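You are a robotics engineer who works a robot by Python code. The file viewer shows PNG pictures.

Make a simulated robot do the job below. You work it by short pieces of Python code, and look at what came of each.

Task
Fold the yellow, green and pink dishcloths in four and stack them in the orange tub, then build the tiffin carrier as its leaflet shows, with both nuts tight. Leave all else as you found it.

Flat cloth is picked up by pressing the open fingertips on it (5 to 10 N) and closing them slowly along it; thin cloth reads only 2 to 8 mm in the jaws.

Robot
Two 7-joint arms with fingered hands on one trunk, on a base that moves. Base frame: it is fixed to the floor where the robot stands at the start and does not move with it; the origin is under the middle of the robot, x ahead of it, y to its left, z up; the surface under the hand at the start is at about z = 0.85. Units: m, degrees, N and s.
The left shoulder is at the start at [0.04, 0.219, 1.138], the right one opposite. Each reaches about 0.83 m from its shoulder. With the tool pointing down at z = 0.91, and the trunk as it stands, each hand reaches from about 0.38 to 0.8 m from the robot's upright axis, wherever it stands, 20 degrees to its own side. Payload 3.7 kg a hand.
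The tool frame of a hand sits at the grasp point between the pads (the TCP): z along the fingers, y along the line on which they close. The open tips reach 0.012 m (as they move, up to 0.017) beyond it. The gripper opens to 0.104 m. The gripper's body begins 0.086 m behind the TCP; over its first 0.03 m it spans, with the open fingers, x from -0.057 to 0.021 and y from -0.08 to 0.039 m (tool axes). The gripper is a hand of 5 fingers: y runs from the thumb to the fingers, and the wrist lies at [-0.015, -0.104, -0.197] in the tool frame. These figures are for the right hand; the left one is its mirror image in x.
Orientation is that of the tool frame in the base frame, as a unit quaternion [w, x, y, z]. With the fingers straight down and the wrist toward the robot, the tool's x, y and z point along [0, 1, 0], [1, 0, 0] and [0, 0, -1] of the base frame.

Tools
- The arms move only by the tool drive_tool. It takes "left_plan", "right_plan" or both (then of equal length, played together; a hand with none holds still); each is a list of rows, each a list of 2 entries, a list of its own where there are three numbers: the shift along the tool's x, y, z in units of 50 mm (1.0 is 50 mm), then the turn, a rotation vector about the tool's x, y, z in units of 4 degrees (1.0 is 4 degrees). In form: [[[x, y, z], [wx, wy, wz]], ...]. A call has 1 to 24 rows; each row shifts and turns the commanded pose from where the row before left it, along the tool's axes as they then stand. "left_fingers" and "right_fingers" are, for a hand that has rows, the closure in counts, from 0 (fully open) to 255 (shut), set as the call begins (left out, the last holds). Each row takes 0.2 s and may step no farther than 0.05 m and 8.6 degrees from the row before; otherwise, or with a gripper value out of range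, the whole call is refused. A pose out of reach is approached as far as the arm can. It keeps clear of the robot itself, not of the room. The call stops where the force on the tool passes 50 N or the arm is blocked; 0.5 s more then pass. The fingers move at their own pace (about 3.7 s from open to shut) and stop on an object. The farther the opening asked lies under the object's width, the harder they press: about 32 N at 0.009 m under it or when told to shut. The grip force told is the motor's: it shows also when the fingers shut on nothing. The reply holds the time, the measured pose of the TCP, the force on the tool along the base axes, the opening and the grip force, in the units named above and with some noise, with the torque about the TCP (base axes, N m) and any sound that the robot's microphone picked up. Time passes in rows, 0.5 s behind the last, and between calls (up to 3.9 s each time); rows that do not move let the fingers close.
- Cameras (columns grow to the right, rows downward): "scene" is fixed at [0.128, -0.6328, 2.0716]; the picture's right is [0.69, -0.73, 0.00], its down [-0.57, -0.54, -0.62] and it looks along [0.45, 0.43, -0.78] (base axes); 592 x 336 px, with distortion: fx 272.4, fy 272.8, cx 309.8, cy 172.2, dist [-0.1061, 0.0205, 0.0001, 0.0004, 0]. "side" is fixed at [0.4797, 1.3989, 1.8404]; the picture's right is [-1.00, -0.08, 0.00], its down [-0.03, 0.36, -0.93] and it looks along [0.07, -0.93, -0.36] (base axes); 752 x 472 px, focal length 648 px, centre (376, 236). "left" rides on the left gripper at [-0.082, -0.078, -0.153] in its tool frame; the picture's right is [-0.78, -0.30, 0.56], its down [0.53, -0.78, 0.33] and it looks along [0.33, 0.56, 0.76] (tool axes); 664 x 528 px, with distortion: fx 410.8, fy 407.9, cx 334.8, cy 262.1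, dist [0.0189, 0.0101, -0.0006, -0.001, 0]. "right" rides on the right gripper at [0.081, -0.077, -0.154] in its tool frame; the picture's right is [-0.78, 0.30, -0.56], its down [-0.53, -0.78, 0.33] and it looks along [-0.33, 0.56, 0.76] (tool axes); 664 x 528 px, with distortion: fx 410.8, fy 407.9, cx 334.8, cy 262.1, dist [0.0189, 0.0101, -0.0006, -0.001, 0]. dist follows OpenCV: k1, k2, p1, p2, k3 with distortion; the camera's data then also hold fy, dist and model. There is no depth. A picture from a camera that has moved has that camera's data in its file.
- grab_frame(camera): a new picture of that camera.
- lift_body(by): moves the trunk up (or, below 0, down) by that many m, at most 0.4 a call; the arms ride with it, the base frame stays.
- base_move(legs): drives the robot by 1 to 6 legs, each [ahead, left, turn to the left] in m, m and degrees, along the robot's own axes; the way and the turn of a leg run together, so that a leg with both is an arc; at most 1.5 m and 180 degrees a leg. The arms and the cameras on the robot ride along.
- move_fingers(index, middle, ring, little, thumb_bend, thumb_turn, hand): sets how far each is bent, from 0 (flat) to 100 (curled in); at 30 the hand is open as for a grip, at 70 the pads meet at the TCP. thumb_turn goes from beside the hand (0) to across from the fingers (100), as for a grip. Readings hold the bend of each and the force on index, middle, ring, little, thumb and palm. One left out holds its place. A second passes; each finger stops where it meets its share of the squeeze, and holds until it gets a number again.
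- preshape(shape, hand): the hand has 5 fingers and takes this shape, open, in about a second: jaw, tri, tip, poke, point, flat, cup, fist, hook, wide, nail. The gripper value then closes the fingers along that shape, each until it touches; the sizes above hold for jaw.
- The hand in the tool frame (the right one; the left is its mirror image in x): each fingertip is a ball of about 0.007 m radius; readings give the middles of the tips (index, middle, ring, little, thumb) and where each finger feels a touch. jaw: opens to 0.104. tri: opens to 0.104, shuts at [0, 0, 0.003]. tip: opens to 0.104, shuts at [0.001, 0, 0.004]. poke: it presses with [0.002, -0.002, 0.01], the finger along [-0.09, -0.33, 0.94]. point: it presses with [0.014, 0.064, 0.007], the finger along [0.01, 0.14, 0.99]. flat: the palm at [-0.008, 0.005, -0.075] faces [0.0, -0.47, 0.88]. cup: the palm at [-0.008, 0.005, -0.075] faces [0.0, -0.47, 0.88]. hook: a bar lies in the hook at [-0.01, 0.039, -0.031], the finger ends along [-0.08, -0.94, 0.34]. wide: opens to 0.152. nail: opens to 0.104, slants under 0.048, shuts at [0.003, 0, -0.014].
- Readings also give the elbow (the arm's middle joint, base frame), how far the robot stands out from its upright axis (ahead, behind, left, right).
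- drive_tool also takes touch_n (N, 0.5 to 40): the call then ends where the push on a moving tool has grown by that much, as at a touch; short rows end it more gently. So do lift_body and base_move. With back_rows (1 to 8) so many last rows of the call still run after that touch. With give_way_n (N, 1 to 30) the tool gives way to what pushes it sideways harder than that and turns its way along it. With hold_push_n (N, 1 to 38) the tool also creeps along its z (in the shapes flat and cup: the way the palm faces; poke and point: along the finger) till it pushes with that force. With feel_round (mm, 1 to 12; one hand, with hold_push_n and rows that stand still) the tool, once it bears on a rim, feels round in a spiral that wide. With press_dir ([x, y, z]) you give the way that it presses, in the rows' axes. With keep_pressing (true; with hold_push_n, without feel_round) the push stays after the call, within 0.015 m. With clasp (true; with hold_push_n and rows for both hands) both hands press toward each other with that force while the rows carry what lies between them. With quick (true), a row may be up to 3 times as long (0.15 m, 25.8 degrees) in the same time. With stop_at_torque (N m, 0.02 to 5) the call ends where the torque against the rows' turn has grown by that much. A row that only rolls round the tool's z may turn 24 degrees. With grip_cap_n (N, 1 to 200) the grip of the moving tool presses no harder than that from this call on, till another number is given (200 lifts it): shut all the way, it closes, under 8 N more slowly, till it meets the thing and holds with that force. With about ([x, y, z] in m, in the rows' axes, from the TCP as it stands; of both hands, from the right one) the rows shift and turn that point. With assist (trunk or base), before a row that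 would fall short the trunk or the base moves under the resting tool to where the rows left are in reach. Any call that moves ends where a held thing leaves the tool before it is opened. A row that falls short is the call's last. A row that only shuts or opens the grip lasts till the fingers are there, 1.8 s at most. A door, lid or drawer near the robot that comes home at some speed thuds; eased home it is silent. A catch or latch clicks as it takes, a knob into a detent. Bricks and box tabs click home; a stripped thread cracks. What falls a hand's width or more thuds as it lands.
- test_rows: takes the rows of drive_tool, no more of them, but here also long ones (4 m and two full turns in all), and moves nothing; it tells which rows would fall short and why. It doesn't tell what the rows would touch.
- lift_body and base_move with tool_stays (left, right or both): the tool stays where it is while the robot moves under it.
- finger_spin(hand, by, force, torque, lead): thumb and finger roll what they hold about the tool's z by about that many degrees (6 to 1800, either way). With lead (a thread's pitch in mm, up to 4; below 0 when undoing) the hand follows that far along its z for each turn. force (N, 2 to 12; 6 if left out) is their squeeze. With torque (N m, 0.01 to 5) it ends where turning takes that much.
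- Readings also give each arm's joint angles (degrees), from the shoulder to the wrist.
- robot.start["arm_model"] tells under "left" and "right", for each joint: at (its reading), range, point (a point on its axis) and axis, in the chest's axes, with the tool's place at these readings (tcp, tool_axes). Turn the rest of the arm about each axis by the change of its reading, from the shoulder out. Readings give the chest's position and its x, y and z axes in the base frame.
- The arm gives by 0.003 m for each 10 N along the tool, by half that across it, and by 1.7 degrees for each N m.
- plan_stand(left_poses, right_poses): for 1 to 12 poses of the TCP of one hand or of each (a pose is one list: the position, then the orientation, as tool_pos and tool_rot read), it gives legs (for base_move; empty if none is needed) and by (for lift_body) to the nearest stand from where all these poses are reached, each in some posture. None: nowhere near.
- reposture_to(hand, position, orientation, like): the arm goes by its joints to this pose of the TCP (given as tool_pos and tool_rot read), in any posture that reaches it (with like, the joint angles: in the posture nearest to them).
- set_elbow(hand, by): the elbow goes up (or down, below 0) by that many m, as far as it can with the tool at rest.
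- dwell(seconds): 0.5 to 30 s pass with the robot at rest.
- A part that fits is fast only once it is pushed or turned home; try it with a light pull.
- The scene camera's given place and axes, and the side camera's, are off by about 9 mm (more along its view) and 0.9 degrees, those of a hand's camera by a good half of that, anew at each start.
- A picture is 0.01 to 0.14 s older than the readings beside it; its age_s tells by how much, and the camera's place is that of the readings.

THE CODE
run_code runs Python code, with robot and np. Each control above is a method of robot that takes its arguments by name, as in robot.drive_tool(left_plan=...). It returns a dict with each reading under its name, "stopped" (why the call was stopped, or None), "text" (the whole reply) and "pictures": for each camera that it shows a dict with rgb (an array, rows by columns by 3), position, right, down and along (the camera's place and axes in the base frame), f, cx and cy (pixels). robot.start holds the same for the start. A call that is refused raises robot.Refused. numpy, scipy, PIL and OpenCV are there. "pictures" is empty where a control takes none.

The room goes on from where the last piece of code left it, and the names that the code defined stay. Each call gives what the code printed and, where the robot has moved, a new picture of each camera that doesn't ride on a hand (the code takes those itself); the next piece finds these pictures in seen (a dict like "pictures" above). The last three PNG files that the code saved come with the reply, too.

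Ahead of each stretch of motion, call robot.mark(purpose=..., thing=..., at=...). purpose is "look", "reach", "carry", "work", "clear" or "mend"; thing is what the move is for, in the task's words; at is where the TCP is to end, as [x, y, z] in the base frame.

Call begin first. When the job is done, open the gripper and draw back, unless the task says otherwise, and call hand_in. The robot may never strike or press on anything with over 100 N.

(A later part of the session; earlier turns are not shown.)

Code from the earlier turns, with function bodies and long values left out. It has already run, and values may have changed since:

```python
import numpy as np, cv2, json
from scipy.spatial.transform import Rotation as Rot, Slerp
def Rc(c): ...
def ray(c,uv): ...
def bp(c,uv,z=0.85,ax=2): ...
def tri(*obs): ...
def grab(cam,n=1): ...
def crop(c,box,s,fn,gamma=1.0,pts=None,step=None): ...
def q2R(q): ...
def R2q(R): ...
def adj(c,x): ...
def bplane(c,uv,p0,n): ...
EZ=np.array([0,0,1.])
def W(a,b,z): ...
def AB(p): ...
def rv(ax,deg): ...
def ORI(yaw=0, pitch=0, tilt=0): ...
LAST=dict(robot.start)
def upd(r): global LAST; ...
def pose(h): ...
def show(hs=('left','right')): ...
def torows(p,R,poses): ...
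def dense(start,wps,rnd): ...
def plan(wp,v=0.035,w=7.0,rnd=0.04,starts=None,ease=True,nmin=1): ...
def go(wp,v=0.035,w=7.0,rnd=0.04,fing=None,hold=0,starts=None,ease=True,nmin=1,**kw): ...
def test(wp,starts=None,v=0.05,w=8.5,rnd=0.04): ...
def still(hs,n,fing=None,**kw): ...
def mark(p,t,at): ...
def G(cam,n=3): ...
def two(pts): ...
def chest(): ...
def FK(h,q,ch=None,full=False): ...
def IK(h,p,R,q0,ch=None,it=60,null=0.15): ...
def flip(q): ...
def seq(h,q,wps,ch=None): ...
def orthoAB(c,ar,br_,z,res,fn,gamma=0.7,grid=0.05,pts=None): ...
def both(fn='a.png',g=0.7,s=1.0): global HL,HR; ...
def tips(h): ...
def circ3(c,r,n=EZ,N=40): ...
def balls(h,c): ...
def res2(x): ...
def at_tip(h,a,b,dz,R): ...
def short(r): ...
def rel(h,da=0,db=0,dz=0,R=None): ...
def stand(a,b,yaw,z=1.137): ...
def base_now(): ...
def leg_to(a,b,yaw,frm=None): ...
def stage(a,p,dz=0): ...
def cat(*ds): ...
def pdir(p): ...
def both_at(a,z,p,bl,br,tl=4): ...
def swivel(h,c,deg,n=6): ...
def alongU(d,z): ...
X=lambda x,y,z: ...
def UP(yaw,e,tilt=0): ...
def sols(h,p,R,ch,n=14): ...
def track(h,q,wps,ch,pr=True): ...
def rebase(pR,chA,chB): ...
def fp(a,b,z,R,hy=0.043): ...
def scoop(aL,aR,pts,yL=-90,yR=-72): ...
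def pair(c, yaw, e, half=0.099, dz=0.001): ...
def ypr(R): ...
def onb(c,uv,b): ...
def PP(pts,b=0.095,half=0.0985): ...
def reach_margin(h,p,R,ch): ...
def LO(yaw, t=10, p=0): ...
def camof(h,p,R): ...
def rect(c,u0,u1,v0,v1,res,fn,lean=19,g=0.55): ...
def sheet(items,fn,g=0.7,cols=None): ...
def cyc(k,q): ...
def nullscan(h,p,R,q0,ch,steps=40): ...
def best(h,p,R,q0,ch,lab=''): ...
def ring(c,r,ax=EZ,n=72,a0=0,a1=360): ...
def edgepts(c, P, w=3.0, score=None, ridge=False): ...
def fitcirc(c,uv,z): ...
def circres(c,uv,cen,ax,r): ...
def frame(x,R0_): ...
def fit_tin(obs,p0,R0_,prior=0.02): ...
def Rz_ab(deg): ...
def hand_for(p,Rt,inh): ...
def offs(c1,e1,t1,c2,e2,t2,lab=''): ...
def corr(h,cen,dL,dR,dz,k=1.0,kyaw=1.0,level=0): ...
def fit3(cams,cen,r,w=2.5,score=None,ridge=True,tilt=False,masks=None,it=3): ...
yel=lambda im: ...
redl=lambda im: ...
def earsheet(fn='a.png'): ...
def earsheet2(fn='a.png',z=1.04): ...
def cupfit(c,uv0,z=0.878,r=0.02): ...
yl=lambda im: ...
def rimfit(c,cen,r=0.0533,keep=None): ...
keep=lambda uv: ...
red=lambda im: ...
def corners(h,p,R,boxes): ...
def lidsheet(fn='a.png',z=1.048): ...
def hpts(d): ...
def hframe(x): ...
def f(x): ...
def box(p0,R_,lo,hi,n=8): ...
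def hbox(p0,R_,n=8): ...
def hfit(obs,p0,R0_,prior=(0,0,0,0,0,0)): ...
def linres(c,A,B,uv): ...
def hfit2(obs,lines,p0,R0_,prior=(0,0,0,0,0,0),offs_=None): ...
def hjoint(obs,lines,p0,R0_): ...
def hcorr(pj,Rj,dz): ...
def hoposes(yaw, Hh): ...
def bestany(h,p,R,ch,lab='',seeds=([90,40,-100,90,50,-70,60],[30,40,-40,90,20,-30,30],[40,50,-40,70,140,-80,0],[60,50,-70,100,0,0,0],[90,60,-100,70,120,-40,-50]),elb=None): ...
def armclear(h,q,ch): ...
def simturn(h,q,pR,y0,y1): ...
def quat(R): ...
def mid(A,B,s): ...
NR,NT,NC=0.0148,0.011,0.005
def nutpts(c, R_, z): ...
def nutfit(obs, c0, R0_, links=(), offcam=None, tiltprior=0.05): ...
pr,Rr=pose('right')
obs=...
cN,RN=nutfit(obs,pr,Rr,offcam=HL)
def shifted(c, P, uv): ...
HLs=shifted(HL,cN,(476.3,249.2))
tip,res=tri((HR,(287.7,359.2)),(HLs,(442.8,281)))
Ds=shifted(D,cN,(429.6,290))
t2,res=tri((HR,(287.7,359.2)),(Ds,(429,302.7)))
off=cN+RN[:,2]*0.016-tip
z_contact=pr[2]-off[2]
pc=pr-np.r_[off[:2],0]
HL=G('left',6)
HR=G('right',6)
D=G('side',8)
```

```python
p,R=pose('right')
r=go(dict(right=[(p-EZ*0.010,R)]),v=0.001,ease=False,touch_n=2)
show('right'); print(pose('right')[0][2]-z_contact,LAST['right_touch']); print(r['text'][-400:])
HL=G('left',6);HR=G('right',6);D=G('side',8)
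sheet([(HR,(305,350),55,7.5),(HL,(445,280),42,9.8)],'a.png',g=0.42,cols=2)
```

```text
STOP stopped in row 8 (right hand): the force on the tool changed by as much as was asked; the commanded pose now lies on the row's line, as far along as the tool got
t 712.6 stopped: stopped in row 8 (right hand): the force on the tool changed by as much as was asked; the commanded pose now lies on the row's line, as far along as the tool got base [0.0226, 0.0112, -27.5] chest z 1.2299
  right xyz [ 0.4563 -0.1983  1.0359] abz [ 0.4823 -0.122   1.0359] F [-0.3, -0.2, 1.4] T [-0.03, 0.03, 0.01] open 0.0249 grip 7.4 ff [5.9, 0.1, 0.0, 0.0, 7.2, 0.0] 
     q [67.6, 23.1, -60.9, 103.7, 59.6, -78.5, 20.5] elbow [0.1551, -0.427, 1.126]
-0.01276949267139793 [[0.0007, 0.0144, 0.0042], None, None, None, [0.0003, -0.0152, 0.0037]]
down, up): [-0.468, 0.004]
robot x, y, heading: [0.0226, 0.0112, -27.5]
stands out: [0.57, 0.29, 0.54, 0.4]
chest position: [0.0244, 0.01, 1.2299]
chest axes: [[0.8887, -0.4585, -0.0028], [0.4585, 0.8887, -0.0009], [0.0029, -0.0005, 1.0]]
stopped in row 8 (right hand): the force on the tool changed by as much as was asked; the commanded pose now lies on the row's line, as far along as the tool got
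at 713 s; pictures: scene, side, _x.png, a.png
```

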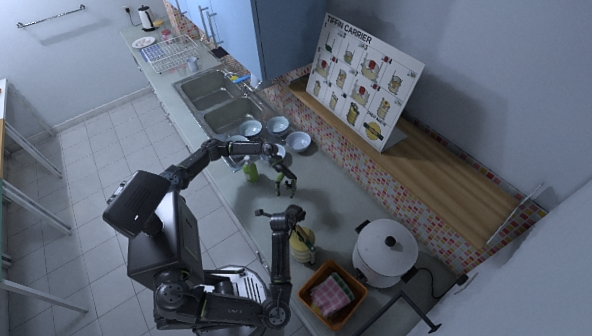

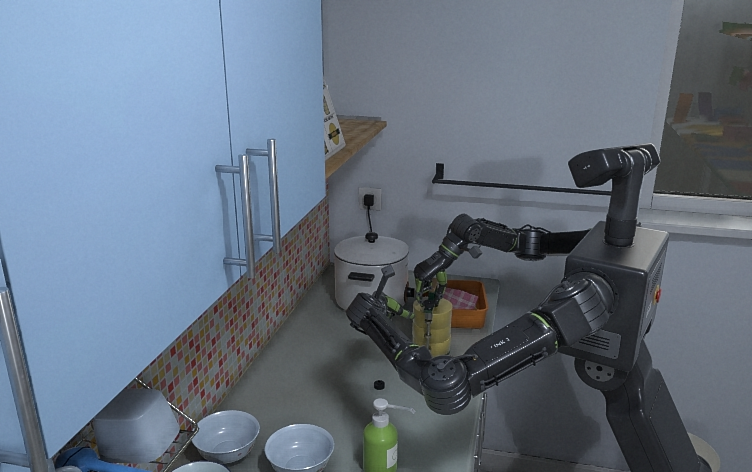

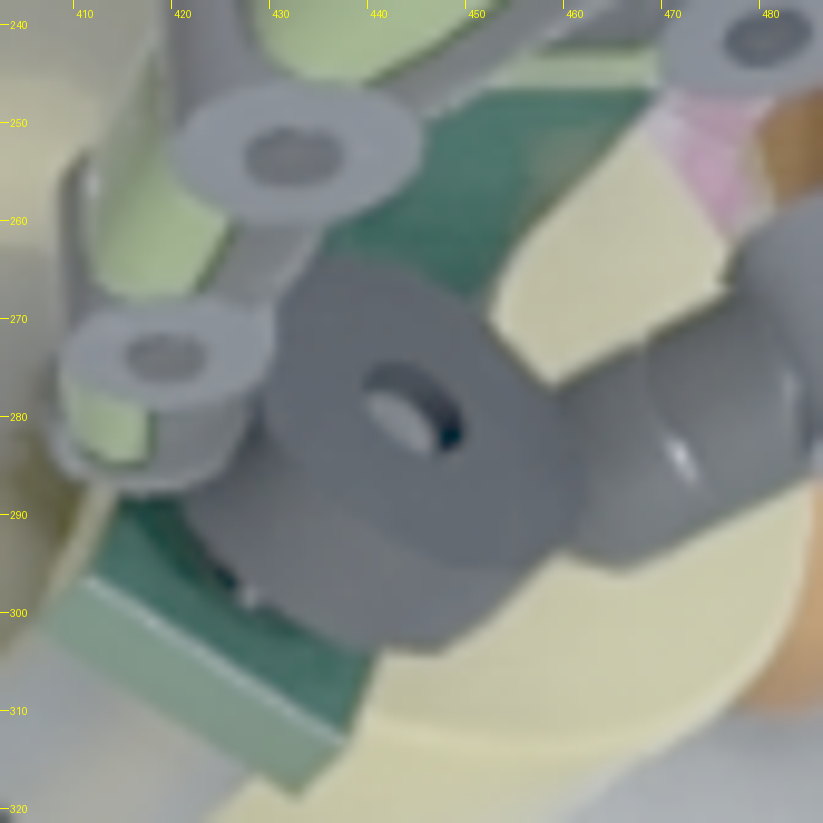

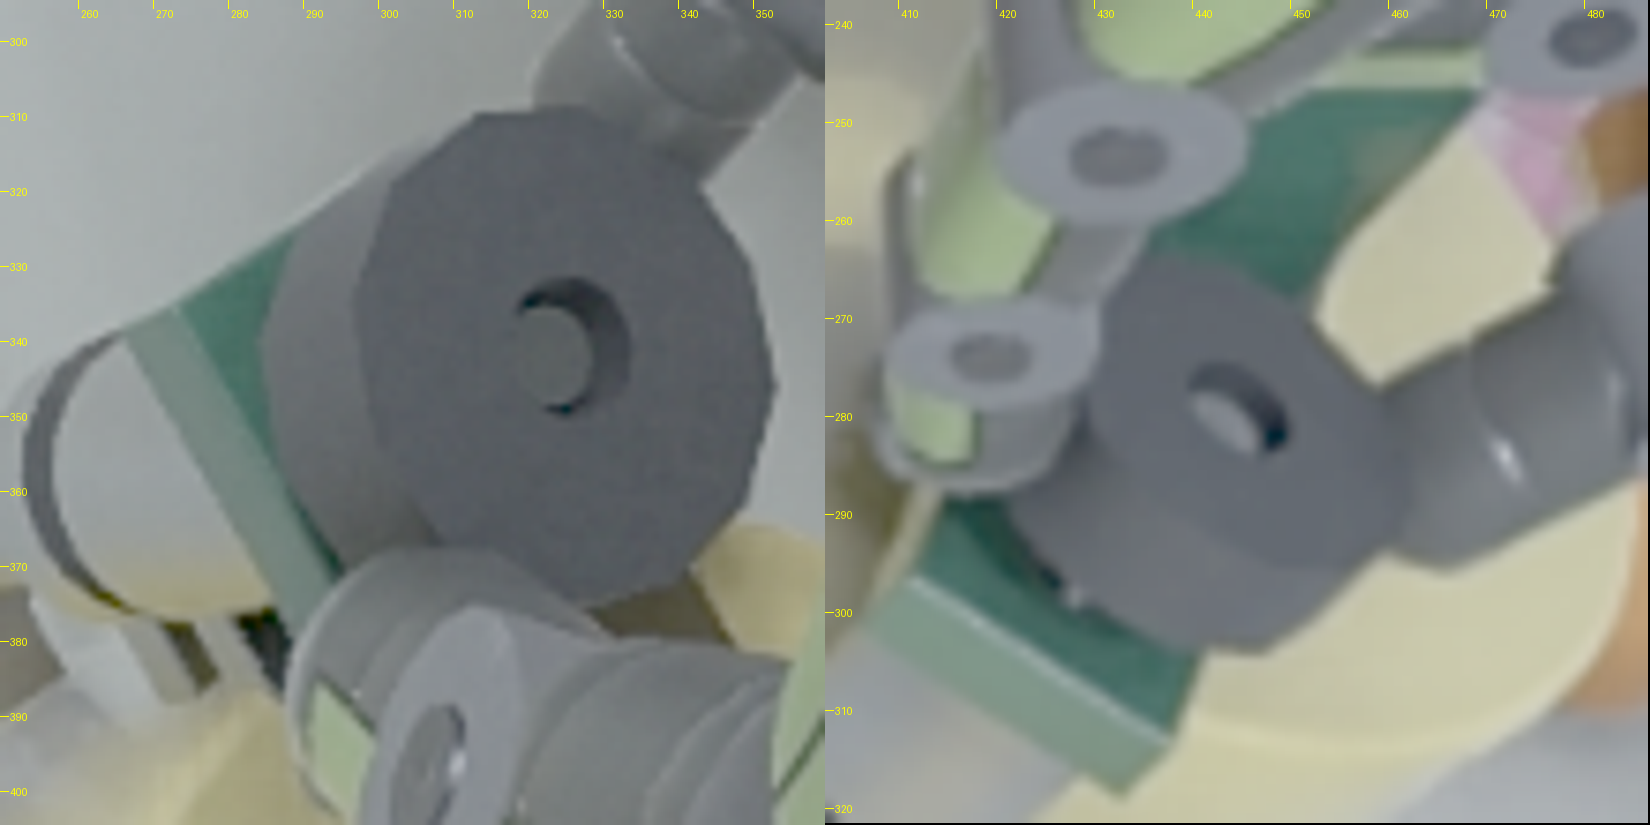

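```python
mark('work','first nut',pose('right')[0]-EZ*0.003)
t0=LAST['clock']
r=upd(robot.finger_spin(hand='right',by=360,force=6,torque=0.12,lead=1.25))
print(r['text']); print('took',LAST['clock']-t0)
HL=G('left',6);HR=G('right',6);D=G('side',8)
sheet([(HR,(305,350),55,7.5),(HL,(445,280),42,9.8)],'a.png',g=0.42,cols=2)
```

```text
clock: 733.1
left_tool_pos: [0.5231, -0.0864, 1.0708]
left_tool_rot: [0.144, 0.835, 0.258, -0.464]
left_ft_force: [0.2, 0.2, 0.4]
left_ft_torque: [0.06, -0.03, -0.05]
left_opening: 0.0429
left_gripper_force: 0.1
left_shape: tip
left_bend: [52.0, 93.0, 95.0, 96.0, 53.0, 100.0]
left_finger forces: [0.0, 0.1, 0.0, 0.0, 0.0, 0.1]
left_fingertips: [[0.0, 0.0278, 0.0042], [0.0077, -0.0027, -0.0478], [0.0248, -0.0075, -0.0545], [0.0357, -0.0088, -0.0616], [0.0001, -0.0294, 0.0025]]
left_joint angles: [56.4, 54.0, -53.0, 89.7, 124.3, -57.7, 7.7]
left_elbow: [0.4238, 0.3279, 1.1299]
right_tool_pos: [0.4564, -0.1988, 1.0342]
right_tool_rot: [0.001, 0.556, 0.831, -0.002]
right_ft_force: [0.5, 0.0, 0.1]
right_ft_torque: [-0.01, 0.05, 0.02]
right_opening: 0.03
right_gripper_force: 0.1
right_shape: tip
right_bend: [58.0, 95.0, 97.0, 98.0, 60.0, 100.0]
right_finger forces: [0.0, 0.1, 0.1, 0.0, 0.0, 0.1]
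right_fingertips: [[0.0079, 0.0219, 0.0045], [-0.009, -0.0029, -0.0509], [-0.0258, -0.0056, -0.0587], [-0.0371, -0.007, -0.064], [-0.0086, -0.023, 0.0033]]
right_joint angles: [67.4, 23.3, -61.0, 103.7, 59.5, -78.3, 20.5]
right_elbow: [0.1538, -0.428, 1.125]
trunk travel left (down, up): [-0.468, 0.004]
robot x, y, heading: [0.0226, 0.0112, -27.5]
stands out: [0.57, 0.29, 0.54, 0.4]
chest position: [0.0247, 0.0101, 1.2299]
chest axes: [[0.8887, -0.4585, -0.003], [0.4585, 0.8887, -0.0011], [0.0032, -0.0004, 1.0]]
fingers rolled: 361.0
strokes: 10
took 20.5
at 733 s; pictures: scene, side, _x.png, a.png
```

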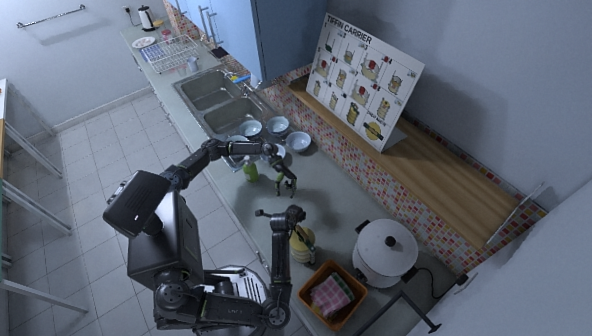

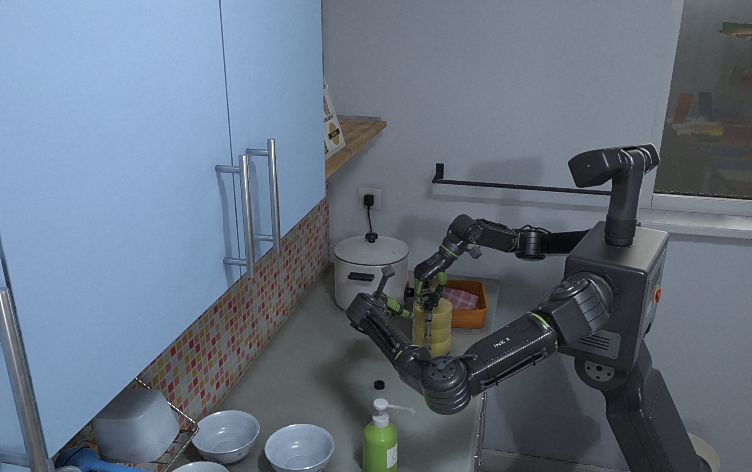

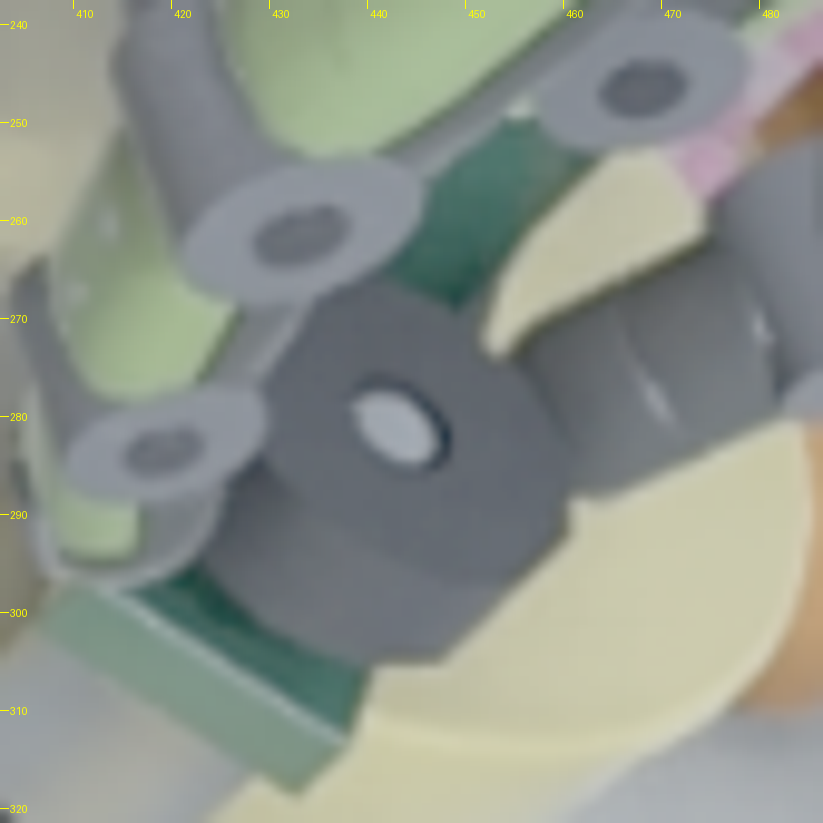

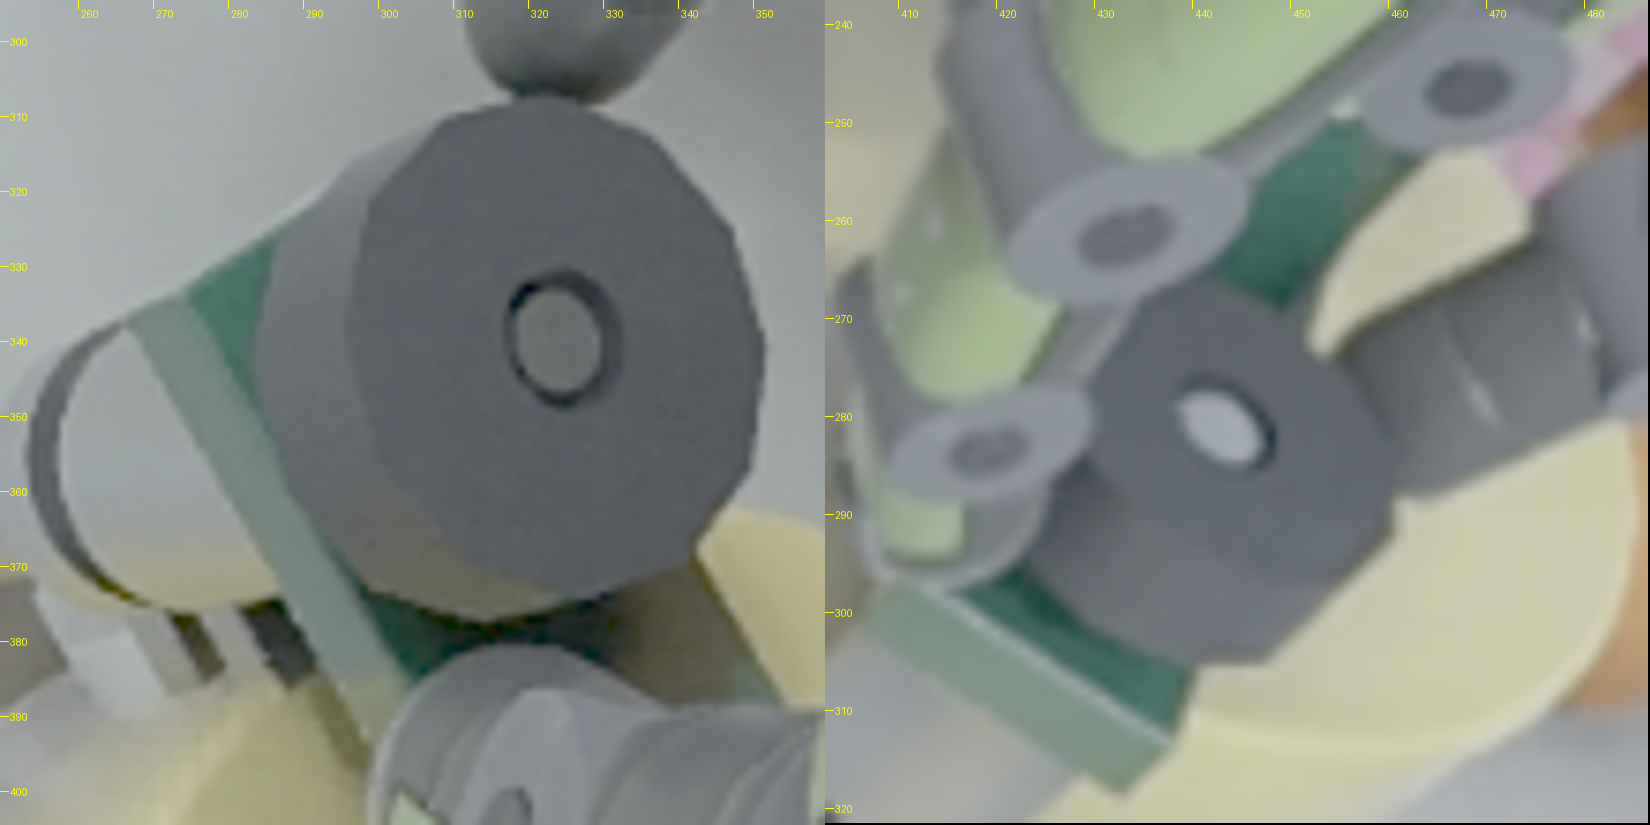

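```python
t0=LAST['clock']
r=upd(robot.finger_spin(hand='right',by=540,force=8,torque=0.12,lead=1.5))
print('\n'.join(r['text'].split('\n')[-5:])); print('took',LAST['clock']-t0); show('right'); print(LAST['right_fingertips'])
HL=G('left',6);HR=G('right',6);D=G('side',8)
sheet([(HR,(305,350),55,7.5),(HL,(445,280),42,9.8)],'a.png',g=0.42,cols=2)
```

```text
stands out: [0.57, 0.29, 0.54, 0.4]
chest position: [0.0246, 0.0101, 1.2299]
chest axes: [[0.8887, -0.4585, -0.003], [0.4585, 0.8887, -0.001], [0.0031, -0.0004, 1.0]]
fingers rolled: 543.0
strokes: 14
took 30.600000000000023
t 763.7 stopped: None base [0.0226, 0.0112, -27.5] chest z 1.2299
  right xyz [ 0.4566 -0.1986  1.0322] abz [ 0.4827 -0.1222  1.0322] F [0.2, 0.0, 0.2] T [-0.02, 0.02, 0.0] open 0.0296 grip 0.1 ff [0.0, 0.1, 0.0, 0.0, 0.0, 0.0] 
     q [67.2, 23.3, -61.1, 103.7, 59.3, -78.1, 20.4] elbow [0.154, -0.4272, 1.1241]
[[0.0084, 0.0217, 0.0039], [-0.0083, -0.001, -0.0514], [-0.0251, -0.006, -0.0586], [-0.0351, -0.0072, -0.0656], [-0.0082, -0.0223, 0.0028]]
at 764 s; pictures: scene, side, _x.png, a.png
```

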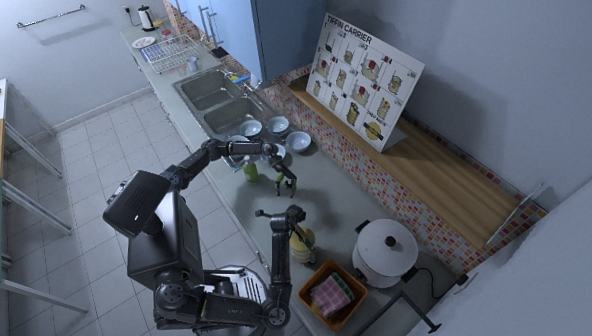

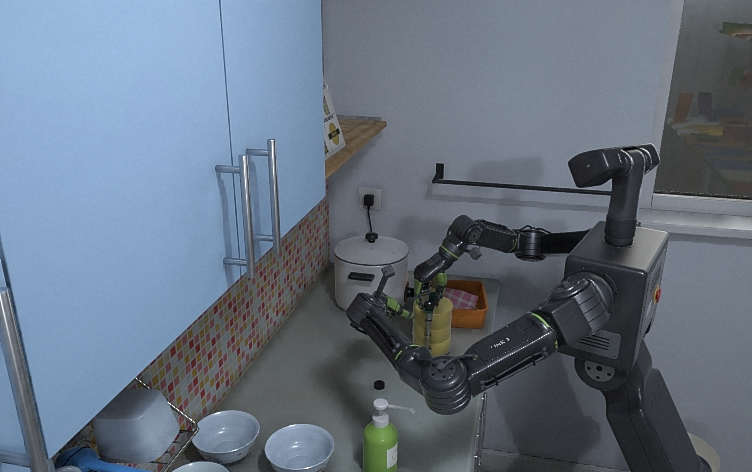

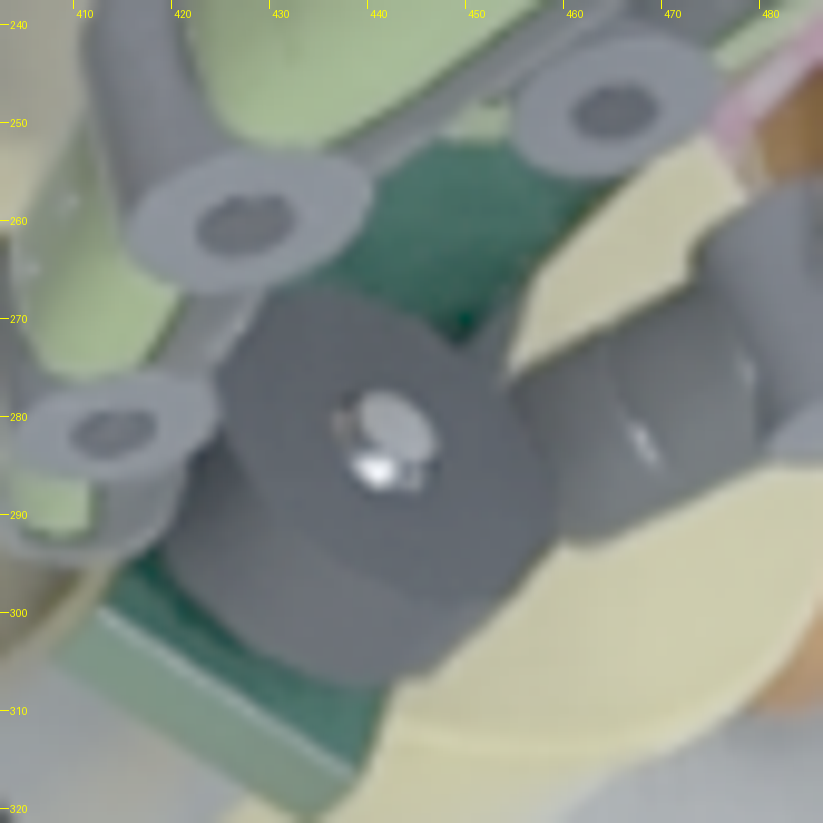

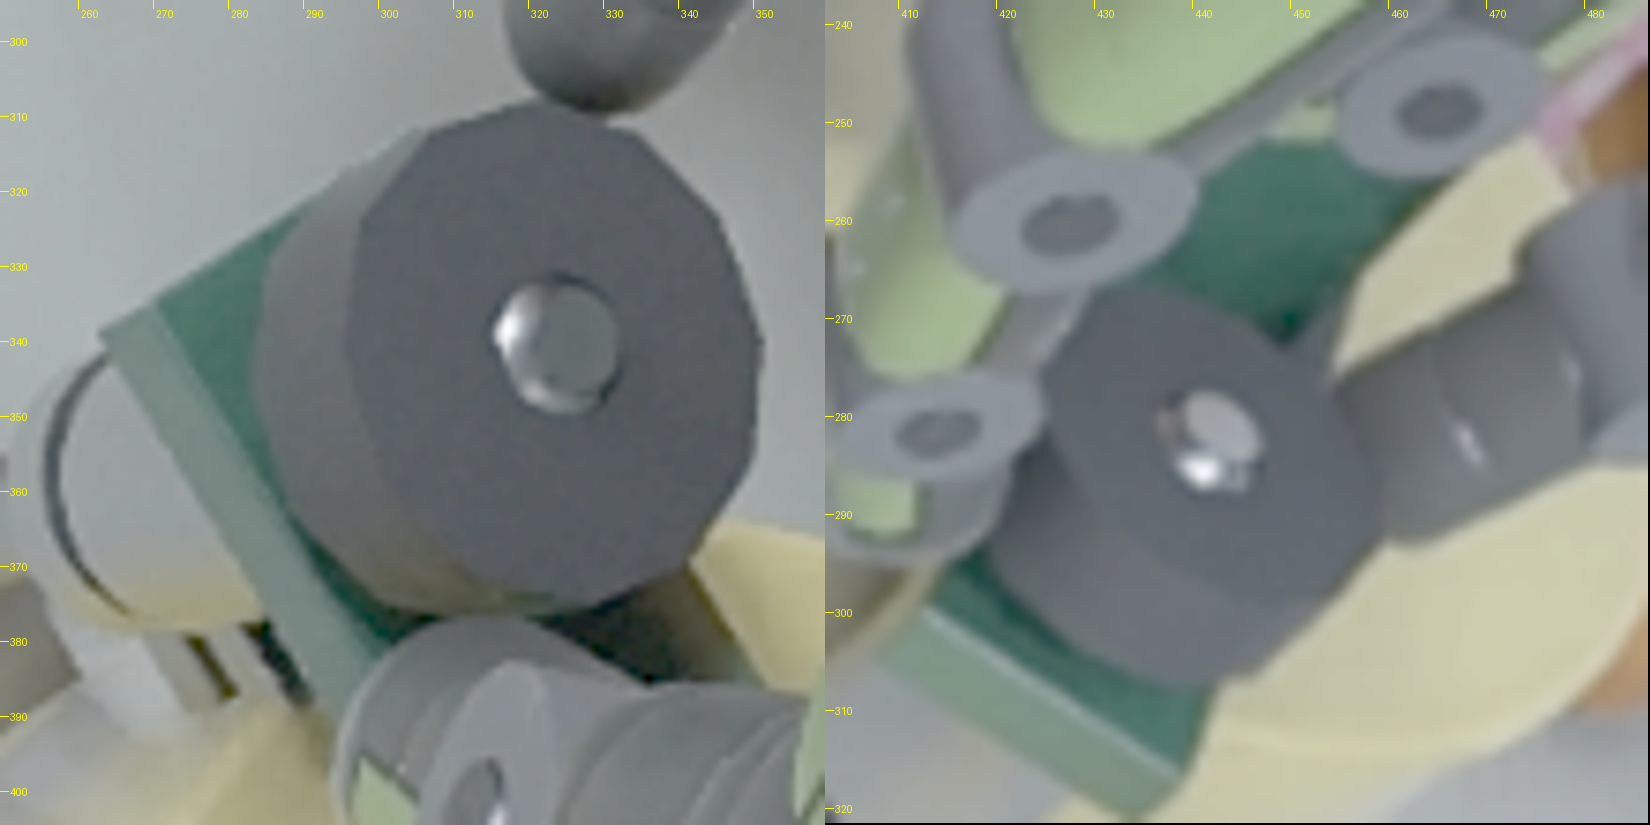

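```python
pr,Rr=pose('right')
Pn=HR['position']+ray(HR,(324,340.3))[0]*np.linalg.norm(pr+Rr@np.array([0.0005,-0.001,0.0005])-HR['position'])
HLs=shifted(HL,Pn,(440.8,283))
for lab,u1,u2 in [('nut hole',(324,340.3),(440.8,283)),('rod tip',(326.3,339.6),(443,281)),('bar top corner',(270.5,335),(437.8,316.3)),('bar low corner',(262.8,339),(433,321.5))]:
    P,res=tri((HR,u1),(HLs,u2)); print(lab,AB(P),res)
print('tips',[AB(x) for x in tips('right')[[0,4]]])
sheet([(D,(430,306),18,20)],'c.png',g=0.5); both('b.png')
```

```text
nut hole [ 0.4815 -0.1221  1.0316] [0. 0.]
rod tip [ 0.4812 -0.1221  1.0341] [0.0001 0.0001]
bar top corner [ 0.4695 -0.1085  1.0141] [0.0003 0.0003]
bar low corner [ 0.469  -0.1087  1.0066] [0.0005 0.0005]
tips [array([ 0.4967, -0.1037,  1.0282]), array([ 0.468 , -0.1409,  1.0295])]
at 764 s; pictures: _x.png, c.png, b.png
```

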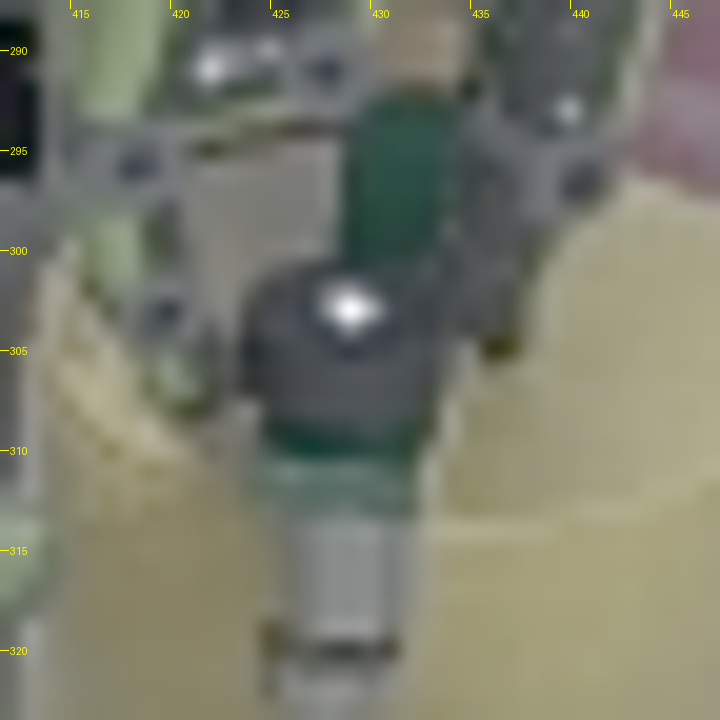

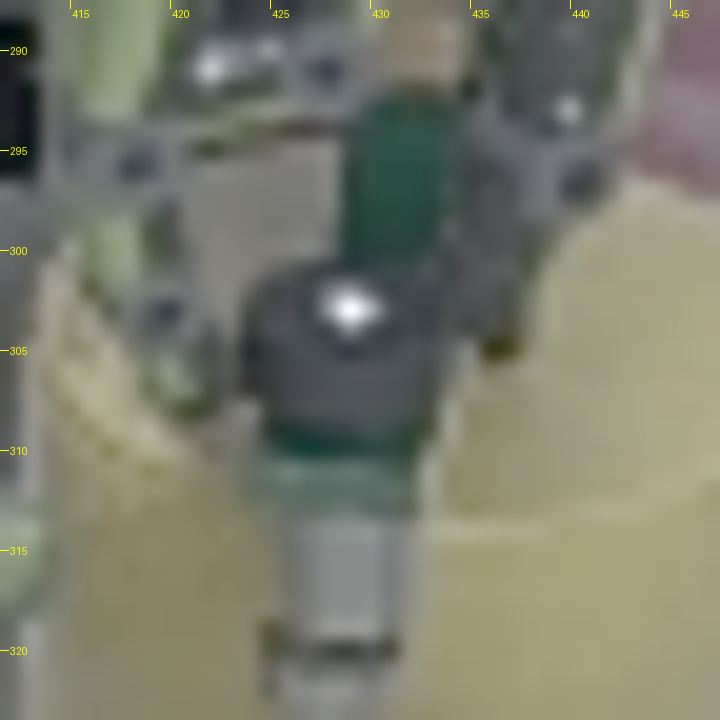

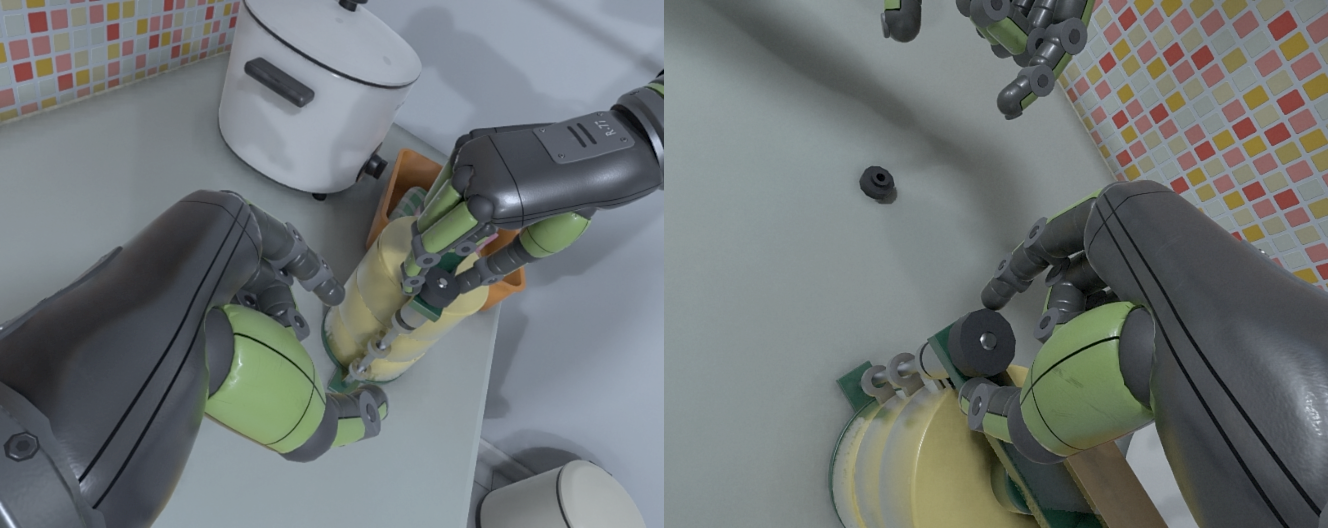

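```python
t0=LAST['clock']
r=upd(robot.finger_spin(hand='right',by=420,force=10,torque=0.15,lead=2.5))
print('\n'.join(r['text'].split('\n')[-5:])); print('took',LAST['clock']-t0); show('right'); print(LAST['right_fingertips'])
HL=G('left',6);HR=G('right',6);D=G('side',8)
sheet([(HR,(305,350),55,7.5),(HL,(445,280),42,9.8)],'a.png',g=0.42,cols=2); both('b.png')
```

```text
chest position: [0.0246, 0.0101, 1.2299]
chest axes: [[0.8887, -0.4584, -0.0029], [0.4584, 0.8887, -0.0011], [0.0031, -0.0004, 1.0]]
fingers rolled: 90.0
strokes: 3
stopped: the twist at the wrist rose to the torque asked for
took 15.799999999999955
t 779.5 stopped: the twist at the wrist rose to the torque asked for base [0.0226, 0.0112, -27.5] chest z 1.2299
  right xyz [ 0.4549 -0.1991  1.029 ] abz [ 0.4811 -0.123   1.029 ] F [0.3, 0.0, 0.2] T [-0.02, 0.05, 0.01] open 0.0386 grip 0.0 ff [0.1, 0.0, 0.0, 0.1, 0.0, 0.0] 
     q [66.8, 23.5, -61.1, 103.9, 59.3, -78.0, 20.1] elbow [0.152, -0.428, 1.122]
[[0.0002, 0.0251, 0.0037], [-0.0086, -0.0035, -0.0471], [-0.0252, -0.0077, -0.056], [-0.0364, -0.0095, -0.0622], [0.0001, -0.0267, 0.0038]]
at 780 s; pictures: scene, side, _x.png, a.png, b.png
```

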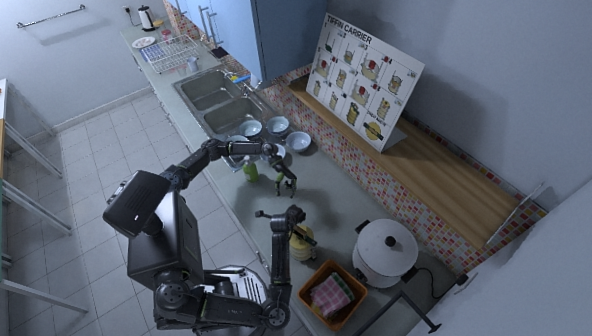

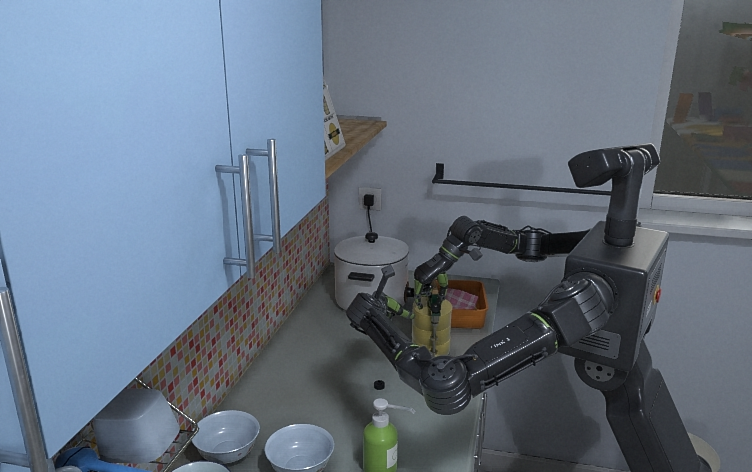

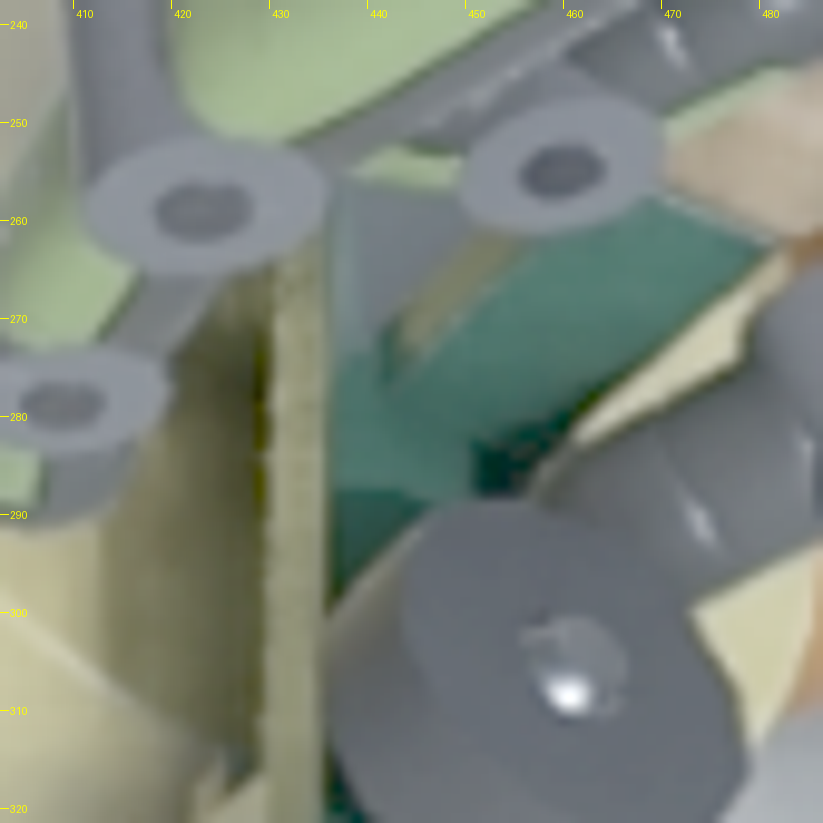

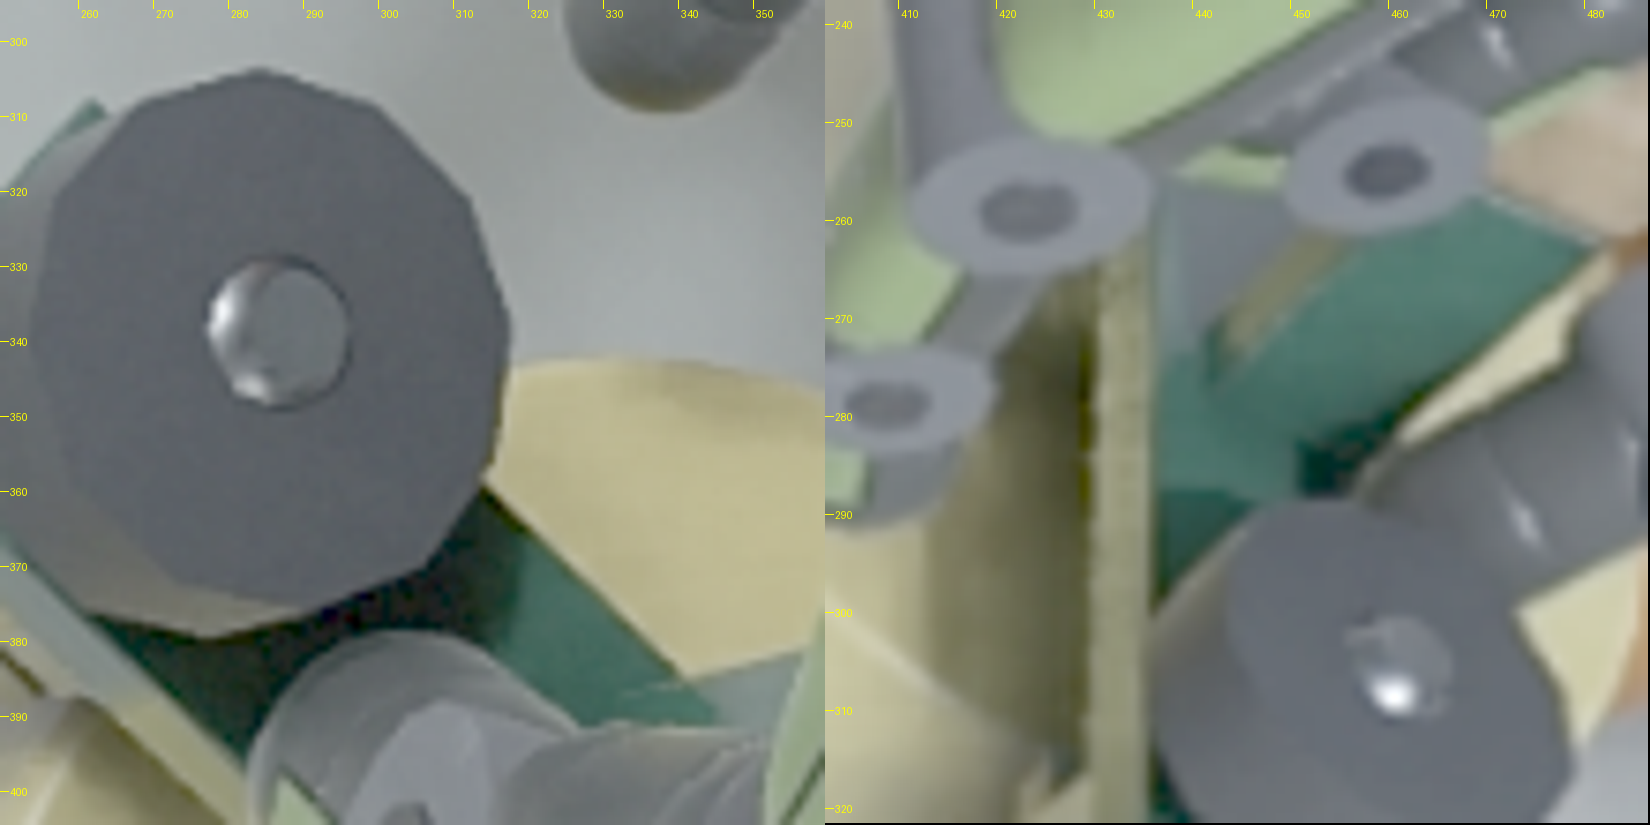

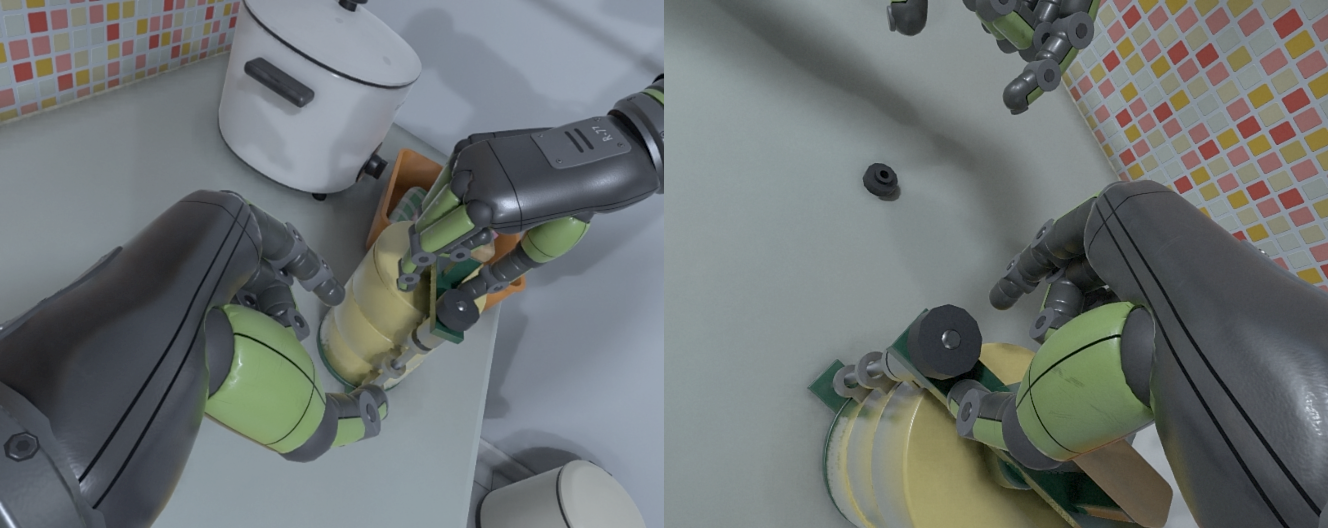

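```python
S=G('scene',8)
crop(D,(385,255,495,375),8,'a.png',0.6); crop(HL,(300,180,540,420),4,'b.png',0.6); crop(HR,(130,280,520,528),3,'c.png',0.6)
print(r['text'])
```

```text
clock: 779.5
left_tool_pos: [0.523, -0.0864, 1.0709]
left_tool_rot: [0.144, 0.835, 0.258, -0.464]
left_ft_force: [0.0, 0.4, 0.1]
left_mean force: [0.06, 0.46, 0.31]
left_ft_torque: [0.02, -0.03, -0.02]
left_opening: 0.0429
left_gripper_force: 0.2
left_shape: tip
left_bend: [52.0, 93.0, 95.0, 96.0, 53.0, 100.0]
left_finger forces: [0.0, 0.0, 0.0, 0.0, 0.0, 0.1]
left_fingertips: [[0.0, 0.0278, 0.0042], [0.0077, -0.0027, -0.0478], [0.0248, -0.0075, -0.0545], [0.0357, -0.0088, -0.0616], [0.0001, -0.0294, 0.0025]]
left_joint angles: [56.4, 54.0, -53.0, 89.7, 124.3, -57.7, 7.7]
left_elbow: [0.4238, 0.3279, 1.1299]
right_tool_pos: [0.4549, -0.1991, 1.029]
right_tool_rot: [0.0, 0.555, 0.832, -0.002]
right_ft_force: [0.3, 0.0, 0.2]
right_mean force: [0.38, -0.12, 0.65]
right_ft_torque: [-0.02, 0.05, 0.01]
right_opening: 0.0386
right_gripper_force: 0.0
right_shape: tip
right_bend: [55.0, 93.0, 95.0, 96.0, 55.0, 100.0]
right_finger forces: [0.1, 0.0, 0.0, 0.1, 0.0, 0.0]
right_fingertips: [[0.0002, 0.0251, 0.0037], [-0.0086, -0.0035, -0.0471], [-0.0252, -0.0077, -0.056], [-0.0364, -0.0095, -0.0622], [0.0001, -0.0267, 0.0038]]
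right_joint angles: [66.8, 23.5, -61.1, 103.9, 59.3, -78.0, 20.1]
right_elbow: [0.152, -0.428, 1.122]
trunk travel left (down, up): [-0.468, 0.004]
robot x, y, heading: [0.0226, 0.0112, -27.5]
stands out: [0.57, 0.29, 0.54, 0.4]
chest position: [0.0246, 0.0101, 1.2299]
chest axes: [[0.8887, -0.4584, -0.0029], [0.4584, 0.8887, -0.0011], [0.0031, -0.0004, 1.0]]
fingers rolled: 90.0
strokes: 3
stopped: the twist at the wrist rose to the torque asked for
at 780 s; pictures: a.png, b.png, c.png
```

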